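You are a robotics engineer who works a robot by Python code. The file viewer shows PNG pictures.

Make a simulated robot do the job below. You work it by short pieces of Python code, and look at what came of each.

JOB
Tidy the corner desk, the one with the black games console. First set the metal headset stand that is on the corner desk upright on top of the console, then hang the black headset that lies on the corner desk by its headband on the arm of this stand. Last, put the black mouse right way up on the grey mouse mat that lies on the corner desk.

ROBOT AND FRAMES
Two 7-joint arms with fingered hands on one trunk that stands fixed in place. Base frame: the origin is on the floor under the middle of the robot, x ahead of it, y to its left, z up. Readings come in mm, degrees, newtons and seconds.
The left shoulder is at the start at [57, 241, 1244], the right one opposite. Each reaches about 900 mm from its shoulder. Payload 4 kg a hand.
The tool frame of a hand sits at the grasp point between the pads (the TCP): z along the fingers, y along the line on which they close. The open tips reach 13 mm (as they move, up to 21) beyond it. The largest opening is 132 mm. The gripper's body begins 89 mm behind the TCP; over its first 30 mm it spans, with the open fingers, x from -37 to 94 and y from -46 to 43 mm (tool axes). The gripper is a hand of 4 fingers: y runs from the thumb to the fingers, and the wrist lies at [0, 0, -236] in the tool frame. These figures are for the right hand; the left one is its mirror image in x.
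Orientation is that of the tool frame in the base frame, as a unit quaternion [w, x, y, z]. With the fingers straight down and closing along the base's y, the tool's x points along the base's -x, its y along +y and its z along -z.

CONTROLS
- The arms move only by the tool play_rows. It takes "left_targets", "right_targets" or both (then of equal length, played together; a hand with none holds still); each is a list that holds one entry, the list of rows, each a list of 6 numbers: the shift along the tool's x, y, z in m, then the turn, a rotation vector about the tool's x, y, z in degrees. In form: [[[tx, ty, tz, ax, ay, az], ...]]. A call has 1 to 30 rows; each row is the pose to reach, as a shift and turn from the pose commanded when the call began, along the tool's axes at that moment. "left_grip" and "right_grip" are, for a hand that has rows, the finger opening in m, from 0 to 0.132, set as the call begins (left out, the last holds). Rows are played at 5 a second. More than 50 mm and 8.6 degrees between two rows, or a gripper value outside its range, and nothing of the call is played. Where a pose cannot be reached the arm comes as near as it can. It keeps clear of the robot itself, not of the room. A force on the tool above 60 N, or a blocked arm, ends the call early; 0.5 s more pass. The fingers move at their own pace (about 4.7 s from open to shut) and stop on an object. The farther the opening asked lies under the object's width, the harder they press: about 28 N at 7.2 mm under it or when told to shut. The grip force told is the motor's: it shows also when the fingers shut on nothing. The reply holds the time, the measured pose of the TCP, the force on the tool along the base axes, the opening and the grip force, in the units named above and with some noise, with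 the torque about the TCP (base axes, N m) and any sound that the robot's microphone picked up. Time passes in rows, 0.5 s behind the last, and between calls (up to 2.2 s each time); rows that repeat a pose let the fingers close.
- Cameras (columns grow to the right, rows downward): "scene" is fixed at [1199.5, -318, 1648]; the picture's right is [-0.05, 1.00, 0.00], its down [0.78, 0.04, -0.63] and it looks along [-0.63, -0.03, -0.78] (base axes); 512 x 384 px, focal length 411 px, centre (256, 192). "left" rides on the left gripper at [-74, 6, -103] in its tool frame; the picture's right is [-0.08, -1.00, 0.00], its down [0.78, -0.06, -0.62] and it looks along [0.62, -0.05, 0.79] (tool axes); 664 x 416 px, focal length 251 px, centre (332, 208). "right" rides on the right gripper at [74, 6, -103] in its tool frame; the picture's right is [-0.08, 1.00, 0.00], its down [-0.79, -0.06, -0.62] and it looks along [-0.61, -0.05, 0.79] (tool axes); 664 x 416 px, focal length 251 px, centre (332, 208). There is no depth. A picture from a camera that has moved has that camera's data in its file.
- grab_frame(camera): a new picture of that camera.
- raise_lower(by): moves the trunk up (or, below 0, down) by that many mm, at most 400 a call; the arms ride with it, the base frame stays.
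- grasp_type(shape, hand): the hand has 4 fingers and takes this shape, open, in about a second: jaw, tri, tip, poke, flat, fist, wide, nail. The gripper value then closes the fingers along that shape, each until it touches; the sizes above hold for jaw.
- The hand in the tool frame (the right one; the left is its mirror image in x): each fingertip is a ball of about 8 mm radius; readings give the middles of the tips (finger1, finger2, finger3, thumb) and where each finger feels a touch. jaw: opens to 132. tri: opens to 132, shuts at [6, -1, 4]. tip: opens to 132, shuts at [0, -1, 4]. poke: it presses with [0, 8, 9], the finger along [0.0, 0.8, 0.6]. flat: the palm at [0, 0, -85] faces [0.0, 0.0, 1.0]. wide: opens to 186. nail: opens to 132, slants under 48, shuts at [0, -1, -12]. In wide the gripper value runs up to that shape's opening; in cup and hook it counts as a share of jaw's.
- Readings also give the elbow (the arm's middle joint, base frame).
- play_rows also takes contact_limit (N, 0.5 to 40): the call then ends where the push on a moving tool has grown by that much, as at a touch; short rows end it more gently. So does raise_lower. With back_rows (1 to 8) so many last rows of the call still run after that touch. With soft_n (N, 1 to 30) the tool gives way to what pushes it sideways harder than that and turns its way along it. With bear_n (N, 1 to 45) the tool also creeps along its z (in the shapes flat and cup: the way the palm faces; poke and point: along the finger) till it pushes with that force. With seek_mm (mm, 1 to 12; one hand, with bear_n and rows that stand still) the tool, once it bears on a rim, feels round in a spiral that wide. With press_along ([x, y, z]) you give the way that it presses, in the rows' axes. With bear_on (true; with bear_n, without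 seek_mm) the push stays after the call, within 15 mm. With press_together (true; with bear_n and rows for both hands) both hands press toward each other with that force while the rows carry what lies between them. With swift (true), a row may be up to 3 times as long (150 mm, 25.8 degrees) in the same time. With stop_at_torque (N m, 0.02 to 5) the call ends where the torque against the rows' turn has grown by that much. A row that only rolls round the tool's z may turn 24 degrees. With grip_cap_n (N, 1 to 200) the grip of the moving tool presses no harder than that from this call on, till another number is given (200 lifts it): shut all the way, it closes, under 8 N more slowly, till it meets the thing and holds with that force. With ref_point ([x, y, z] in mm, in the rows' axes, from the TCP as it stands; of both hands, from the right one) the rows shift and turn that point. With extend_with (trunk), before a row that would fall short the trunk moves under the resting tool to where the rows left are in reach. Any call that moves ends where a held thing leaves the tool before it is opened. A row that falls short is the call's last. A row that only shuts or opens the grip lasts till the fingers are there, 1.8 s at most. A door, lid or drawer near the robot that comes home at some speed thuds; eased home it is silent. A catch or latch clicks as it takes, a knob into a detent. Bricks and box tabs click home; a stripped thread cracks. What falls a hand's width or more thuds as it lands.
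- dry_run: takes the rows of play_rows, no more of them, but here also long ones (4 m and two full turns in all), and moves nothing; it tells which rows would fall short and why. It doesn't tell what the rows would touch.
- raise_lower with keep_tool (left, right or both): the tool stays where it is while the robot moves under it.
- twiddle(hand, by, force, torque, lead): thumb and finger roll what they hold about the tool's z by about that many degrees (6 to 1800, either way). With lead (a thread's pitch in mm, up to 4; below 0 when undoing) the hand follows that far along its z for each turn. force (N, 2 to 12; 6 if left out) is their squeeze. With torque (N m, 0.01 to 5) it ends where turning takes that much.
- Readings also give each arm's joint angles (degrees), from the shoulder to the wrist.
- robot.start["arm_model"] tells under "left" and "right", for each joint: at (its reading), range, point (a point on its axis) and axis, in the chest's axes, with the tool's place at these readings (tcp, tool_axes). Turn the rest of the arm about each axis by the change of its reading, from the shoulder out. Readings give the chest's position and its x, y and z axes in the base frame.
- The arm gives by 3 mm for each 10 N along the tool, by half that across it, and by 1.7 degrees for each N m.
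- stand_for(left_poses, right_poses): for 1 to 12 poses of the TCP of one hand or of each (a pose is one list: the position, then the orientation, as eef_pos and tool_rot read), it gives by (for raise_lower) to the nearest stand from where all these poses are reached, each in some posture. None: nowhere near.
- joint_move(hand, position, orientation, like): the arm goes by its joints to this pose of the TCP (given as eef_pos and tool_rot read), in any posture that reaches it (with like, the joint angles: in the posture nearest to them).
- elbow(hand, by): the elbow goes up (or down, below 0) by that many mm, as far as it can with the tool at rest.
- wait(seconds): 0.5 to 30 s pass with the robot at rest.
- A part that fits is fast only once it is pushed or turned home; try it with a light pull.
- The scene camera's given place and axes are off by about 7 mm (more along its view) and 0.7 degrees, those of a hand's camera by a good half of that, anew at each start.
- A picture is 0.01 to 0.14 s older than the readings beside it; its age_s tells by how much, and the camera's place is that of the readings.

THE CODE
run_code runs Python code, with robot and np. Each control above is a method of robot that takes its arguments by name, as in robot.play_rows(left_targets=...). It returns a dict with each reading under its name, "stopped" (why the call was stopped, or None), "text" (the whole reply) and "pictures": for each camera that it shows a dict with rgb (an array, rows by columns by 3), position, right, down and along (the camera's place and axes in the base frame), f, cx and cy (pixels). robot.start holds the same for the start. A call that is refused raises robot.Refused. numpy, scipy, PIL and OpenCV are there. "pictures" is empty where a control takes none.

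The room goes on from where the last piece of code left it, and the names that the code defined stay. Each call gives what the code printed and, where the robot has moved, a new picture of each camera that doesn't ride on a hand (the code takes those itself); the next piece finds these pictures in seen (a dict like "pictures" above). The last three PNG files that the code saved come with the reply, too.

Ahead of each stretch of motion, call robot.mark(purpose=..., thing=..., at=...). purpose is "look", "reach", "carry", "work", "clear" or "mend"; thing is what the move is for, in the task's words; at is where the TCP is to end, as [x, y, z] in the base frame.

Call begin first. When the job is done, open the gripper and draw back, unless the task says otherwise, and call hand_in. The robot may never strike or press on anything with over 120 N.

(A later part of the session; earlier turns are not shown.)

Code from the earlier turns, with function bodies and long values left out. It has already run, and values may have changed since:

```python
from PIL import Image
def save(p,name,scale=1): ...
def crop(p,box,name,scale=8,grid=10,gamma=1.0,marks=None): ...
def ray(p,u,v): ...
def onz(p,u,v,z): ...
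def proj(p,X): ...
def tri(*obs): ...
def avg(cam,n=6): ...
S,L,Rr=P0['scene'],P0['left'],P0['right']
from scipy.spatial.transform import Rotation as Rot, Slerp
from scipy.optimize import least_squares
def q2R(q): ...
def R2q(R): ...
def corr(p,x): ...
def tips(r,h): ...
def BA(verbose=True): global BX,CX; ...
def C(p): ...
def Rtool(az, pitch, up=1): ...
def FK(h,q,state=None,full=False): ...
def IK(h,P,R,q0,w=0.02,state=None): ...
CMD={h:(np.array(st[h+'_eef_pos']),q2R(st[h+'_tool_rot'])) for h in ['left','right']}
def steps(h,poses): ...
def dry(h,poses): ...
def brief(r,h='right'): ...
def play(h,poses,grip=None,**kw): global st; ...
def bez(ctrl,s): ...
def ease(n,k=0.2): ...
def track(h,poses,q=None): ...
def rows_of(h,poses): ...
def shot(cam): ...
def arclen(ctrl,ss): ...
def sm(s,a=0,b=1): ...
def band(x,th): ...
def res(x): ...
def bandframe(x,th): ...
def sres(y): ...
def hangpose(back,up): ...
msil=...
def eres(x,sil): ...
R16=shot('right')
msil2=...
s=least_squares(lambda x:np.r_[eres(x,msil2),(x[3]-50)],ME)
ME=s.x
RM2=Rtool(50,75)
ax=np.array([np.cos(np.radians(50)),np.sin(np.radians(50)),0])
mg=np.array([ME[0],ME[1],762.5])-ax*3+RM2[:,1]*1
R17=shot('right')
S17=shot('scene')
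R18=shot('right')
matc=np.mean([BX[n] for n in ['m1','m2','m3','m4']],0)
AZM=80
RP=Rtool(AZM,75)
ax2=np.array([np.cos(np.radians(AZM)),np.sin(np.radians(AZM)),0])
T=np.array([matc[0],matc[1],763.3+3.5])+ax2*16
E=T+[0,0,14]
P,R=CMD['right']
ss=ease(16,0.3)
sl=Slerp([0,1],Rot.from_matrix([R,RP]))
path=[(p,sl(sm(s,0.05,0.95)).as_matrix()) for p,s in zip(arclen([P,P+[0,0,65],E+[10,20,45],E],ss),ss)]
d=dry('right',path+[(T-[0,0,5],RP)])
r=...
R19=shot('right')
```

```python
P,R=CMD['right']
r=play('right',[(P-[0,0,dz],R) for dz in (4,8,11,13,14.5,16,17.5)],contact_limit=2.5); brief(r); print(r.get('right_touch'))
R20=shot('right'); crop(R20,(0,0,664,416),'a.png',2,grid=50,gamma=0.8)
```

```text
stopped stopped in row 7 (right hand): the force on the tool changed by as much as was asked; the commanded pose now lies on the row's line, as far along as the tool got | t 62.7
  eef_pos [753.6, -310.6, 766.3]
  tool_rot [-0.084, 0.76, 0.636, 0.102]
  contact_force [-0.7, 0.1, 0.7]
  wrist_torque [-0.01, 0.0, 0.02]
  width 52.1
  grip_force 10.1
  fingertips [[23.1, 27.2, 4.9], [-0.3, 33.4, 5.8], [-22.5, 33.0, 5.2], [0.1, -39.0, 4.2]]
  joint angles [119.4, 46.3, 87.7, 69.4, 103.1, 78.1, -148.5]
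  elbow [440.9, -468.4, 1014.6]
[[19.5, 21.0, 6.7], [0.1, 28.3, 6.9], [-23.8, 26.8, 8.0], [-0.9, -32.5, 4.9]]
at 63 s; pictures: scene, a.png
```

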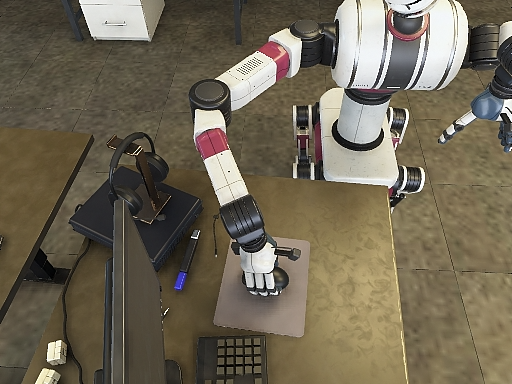

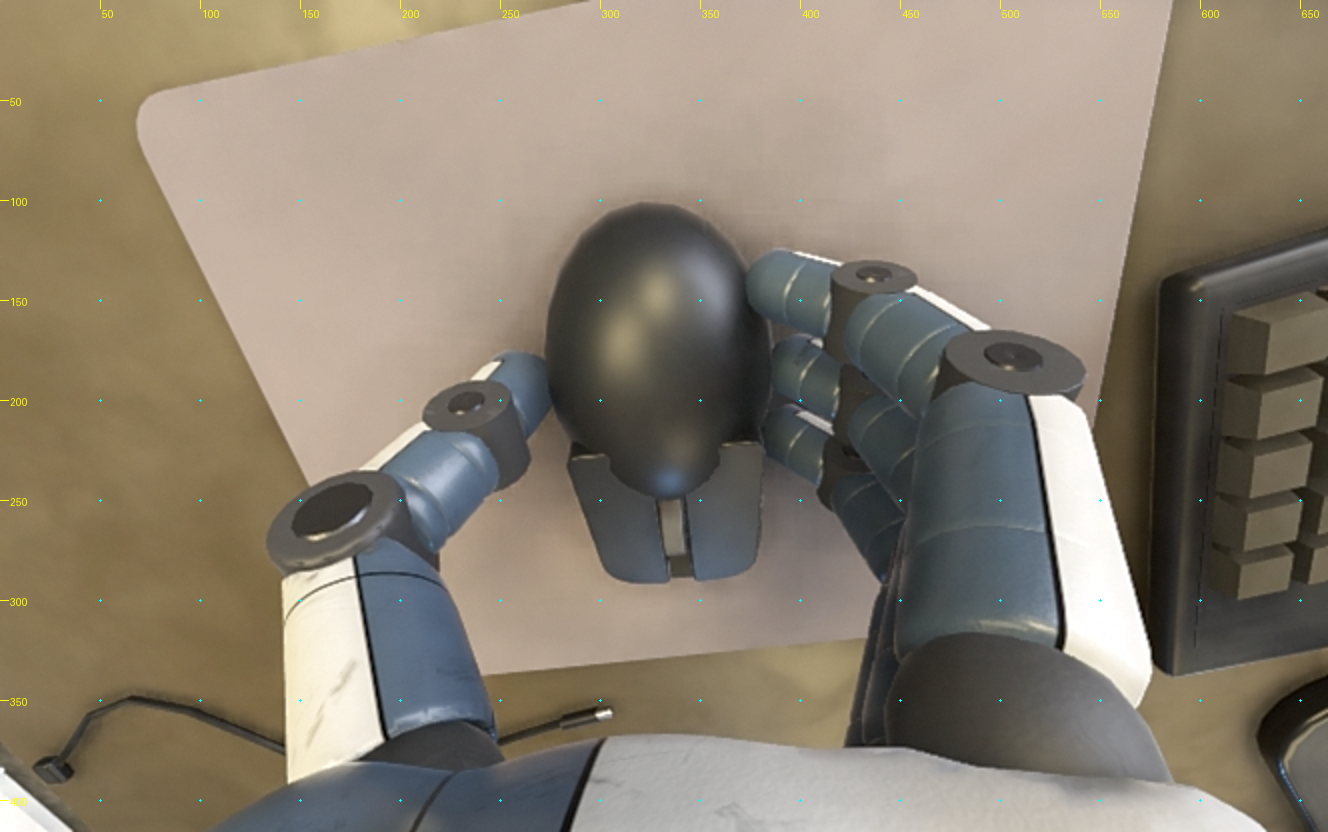

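```python
P,R=CMD['right']; E=np.array([690,-170,910.])
robot.mark(purpose='clear',thing='black mouse',at=[float(x) for x in E])
r=play('right',[(P+[0,0,dz],R) for dz in (0.5,1,1.5)],grip=0.085); brief(r); print(r.get('right_touch'))
P,R=CMD['right']; ss=ease(12,0.3)
path=[(p,R) for p in arclen([P,P+[0,0,90],P+[-15,40,135],E],ss)]
d=dry('right',path); track('right',path)
if r['right_width']>68 and 'every row' in d['text']:
    r=play('right',path,grip=0.1); brief(r)
S21=shot('scene'); R21=shot('right'); save(S21,'a.png',2.5); save(R21,'b.png',2)
Image.fromarray(np.clip(np.abs(S21['rgb'].astype(int)-S['rgb'].astype(int))*3,0,255).astype(np.uint8)).resize((1024,768)).save('c.png')
```

```text
stopped None | t 64.8
  eef_pos [754.4, -310.6, 767.4]
  tool_rot [-0.085, 0.76, 0.637, 0.103]
  contact_force [0.0, 0.1, 0.4]
  wrist_torque [0.02, 0.02, -0.01]
  width 83.1
  grip_force 0.0
  fingertips [[23.0, 49.7, 5.4], [0.6, 50.3, 4.4], [-23.1, 51.3, 6.4], [0.2, -51.5, 4.6]]
  joint angles [119.6, 46.3, 87.7, 69.4, 103.2, 78.3, -148.4]
  elbow [437.4, -468.6, 1013.9]
None
steps 12 (np.float64(28.3), np.float64(0.0))
every row is in reach
right fingertips at the last pose, as now bent (base frame): [[744.0, -156.0, 912.0], [740.0, -177.0, 906.0], [737.0, -199.0, 899.0], [640.0, -160.0, 907.0]]
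2 [ 753. -308.  803.] [ 123.   47.   88.   71.  104.   82. -147.] 0.0 [ 439. -470. 1030.]
5 [ 737. -272.  876.] [ 129.   46.   90.   76.  106.   87. -139.] 0.0 [ 440. -466. 1061.]
8 [ 705. -202.  906.] [ 133.   43.   91.   86.  107.   87. -126.] 0.0 [ 446. -455. 1078.]
11 [ 690. -170.  910.] [ 133.   42.   91.   90.  107.   86. -120.] 0.0 [ 451. -447. 1082.]
stopped None | t 67.6
  eef_pos [690.0, -168.8, 912.6]
  tool_rot [-0.084, 0.76, 0.637, 0.102]
  contact_force [-0.3, -0.6, -0.8]
  wrist_torque [-0.04, -0.01, -0.02]
  width 98.6
  grip_force 0.1
  fingertips [[22.8, 57.7, 4.9], [0.6, 58.7, 6.1], [-22.7, 56.6, 5.4], [-0.4, -58.6, 4.8]]
  joint angles [133.9, 41.3, 90.3, 89.3, 107.5, 85.8, -120.8]
  elbow [451.5, -444.2, 1085.3]
at 68 s; pictures: scene, a.png, b.png, c.png
```

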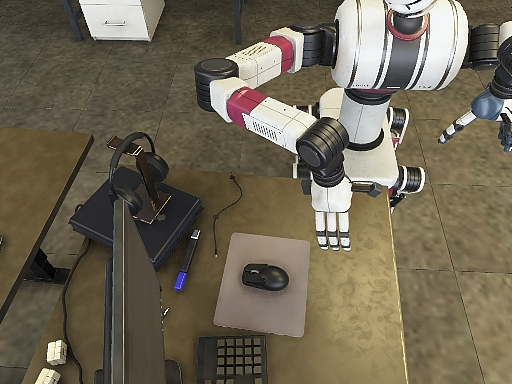

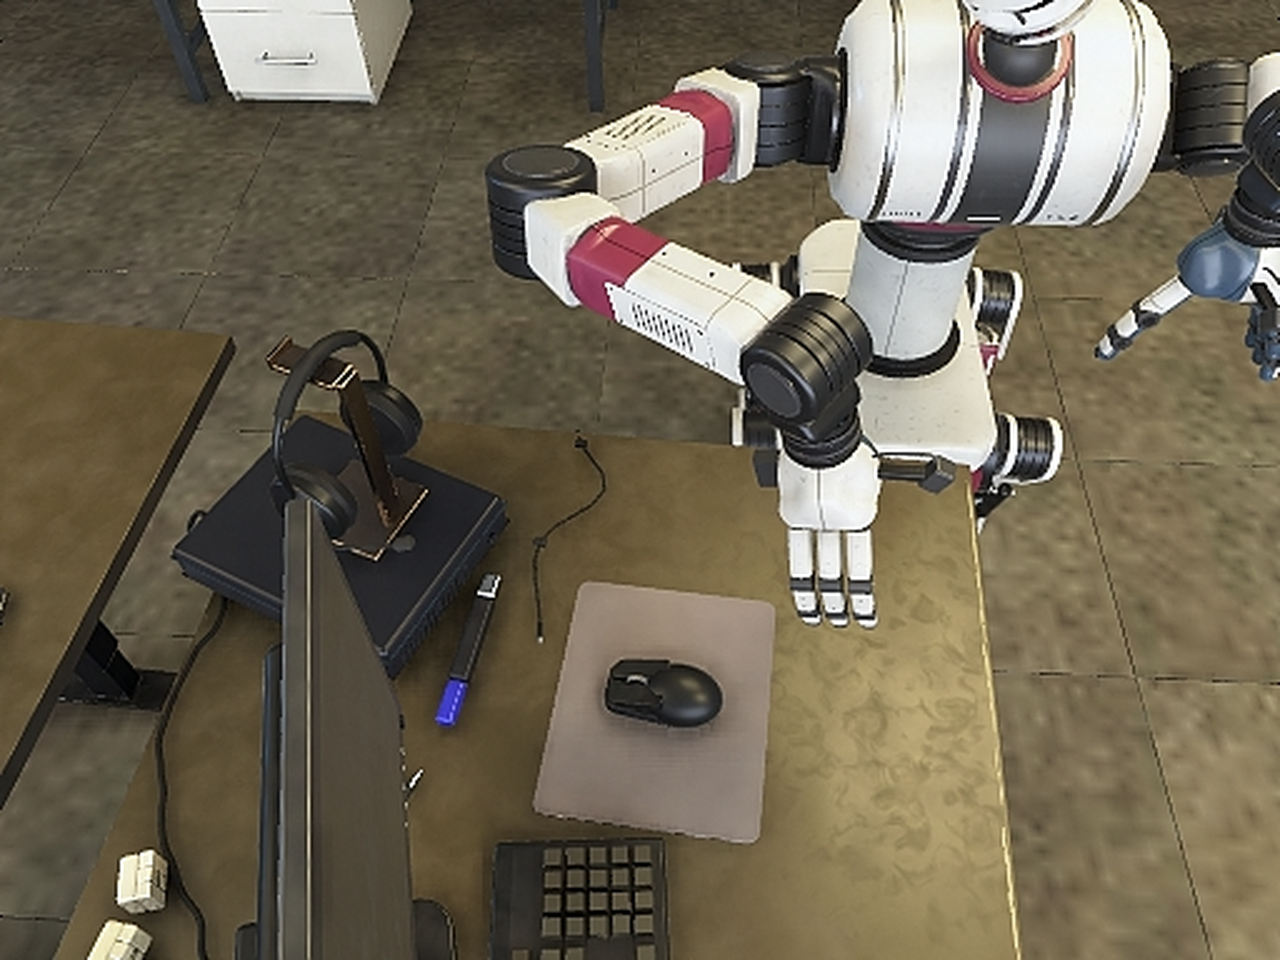

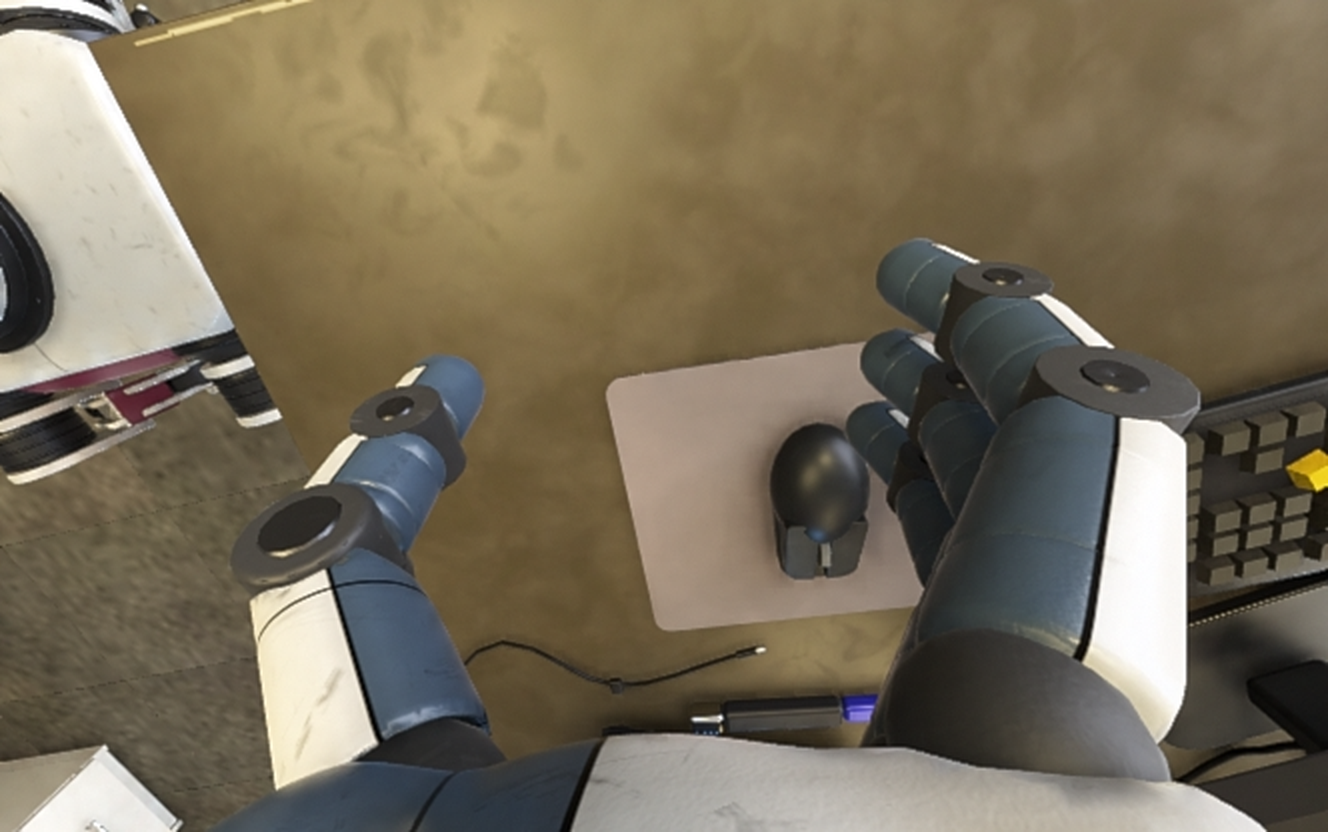

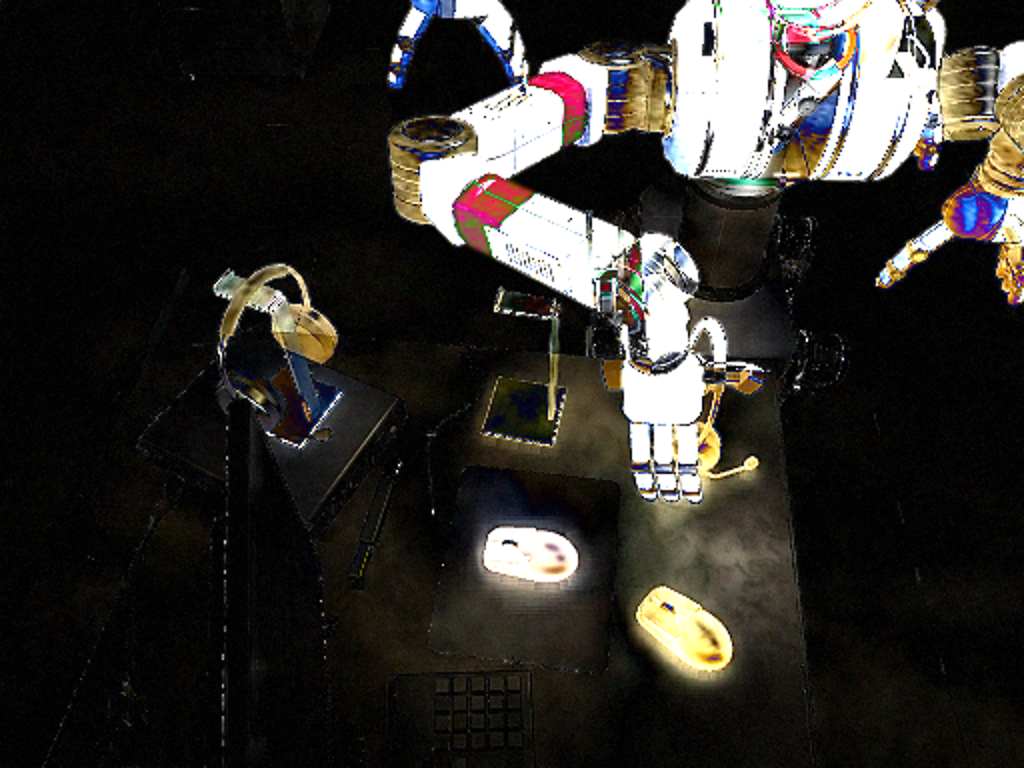

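Request:
hand_in()

```text
Handed in.
```

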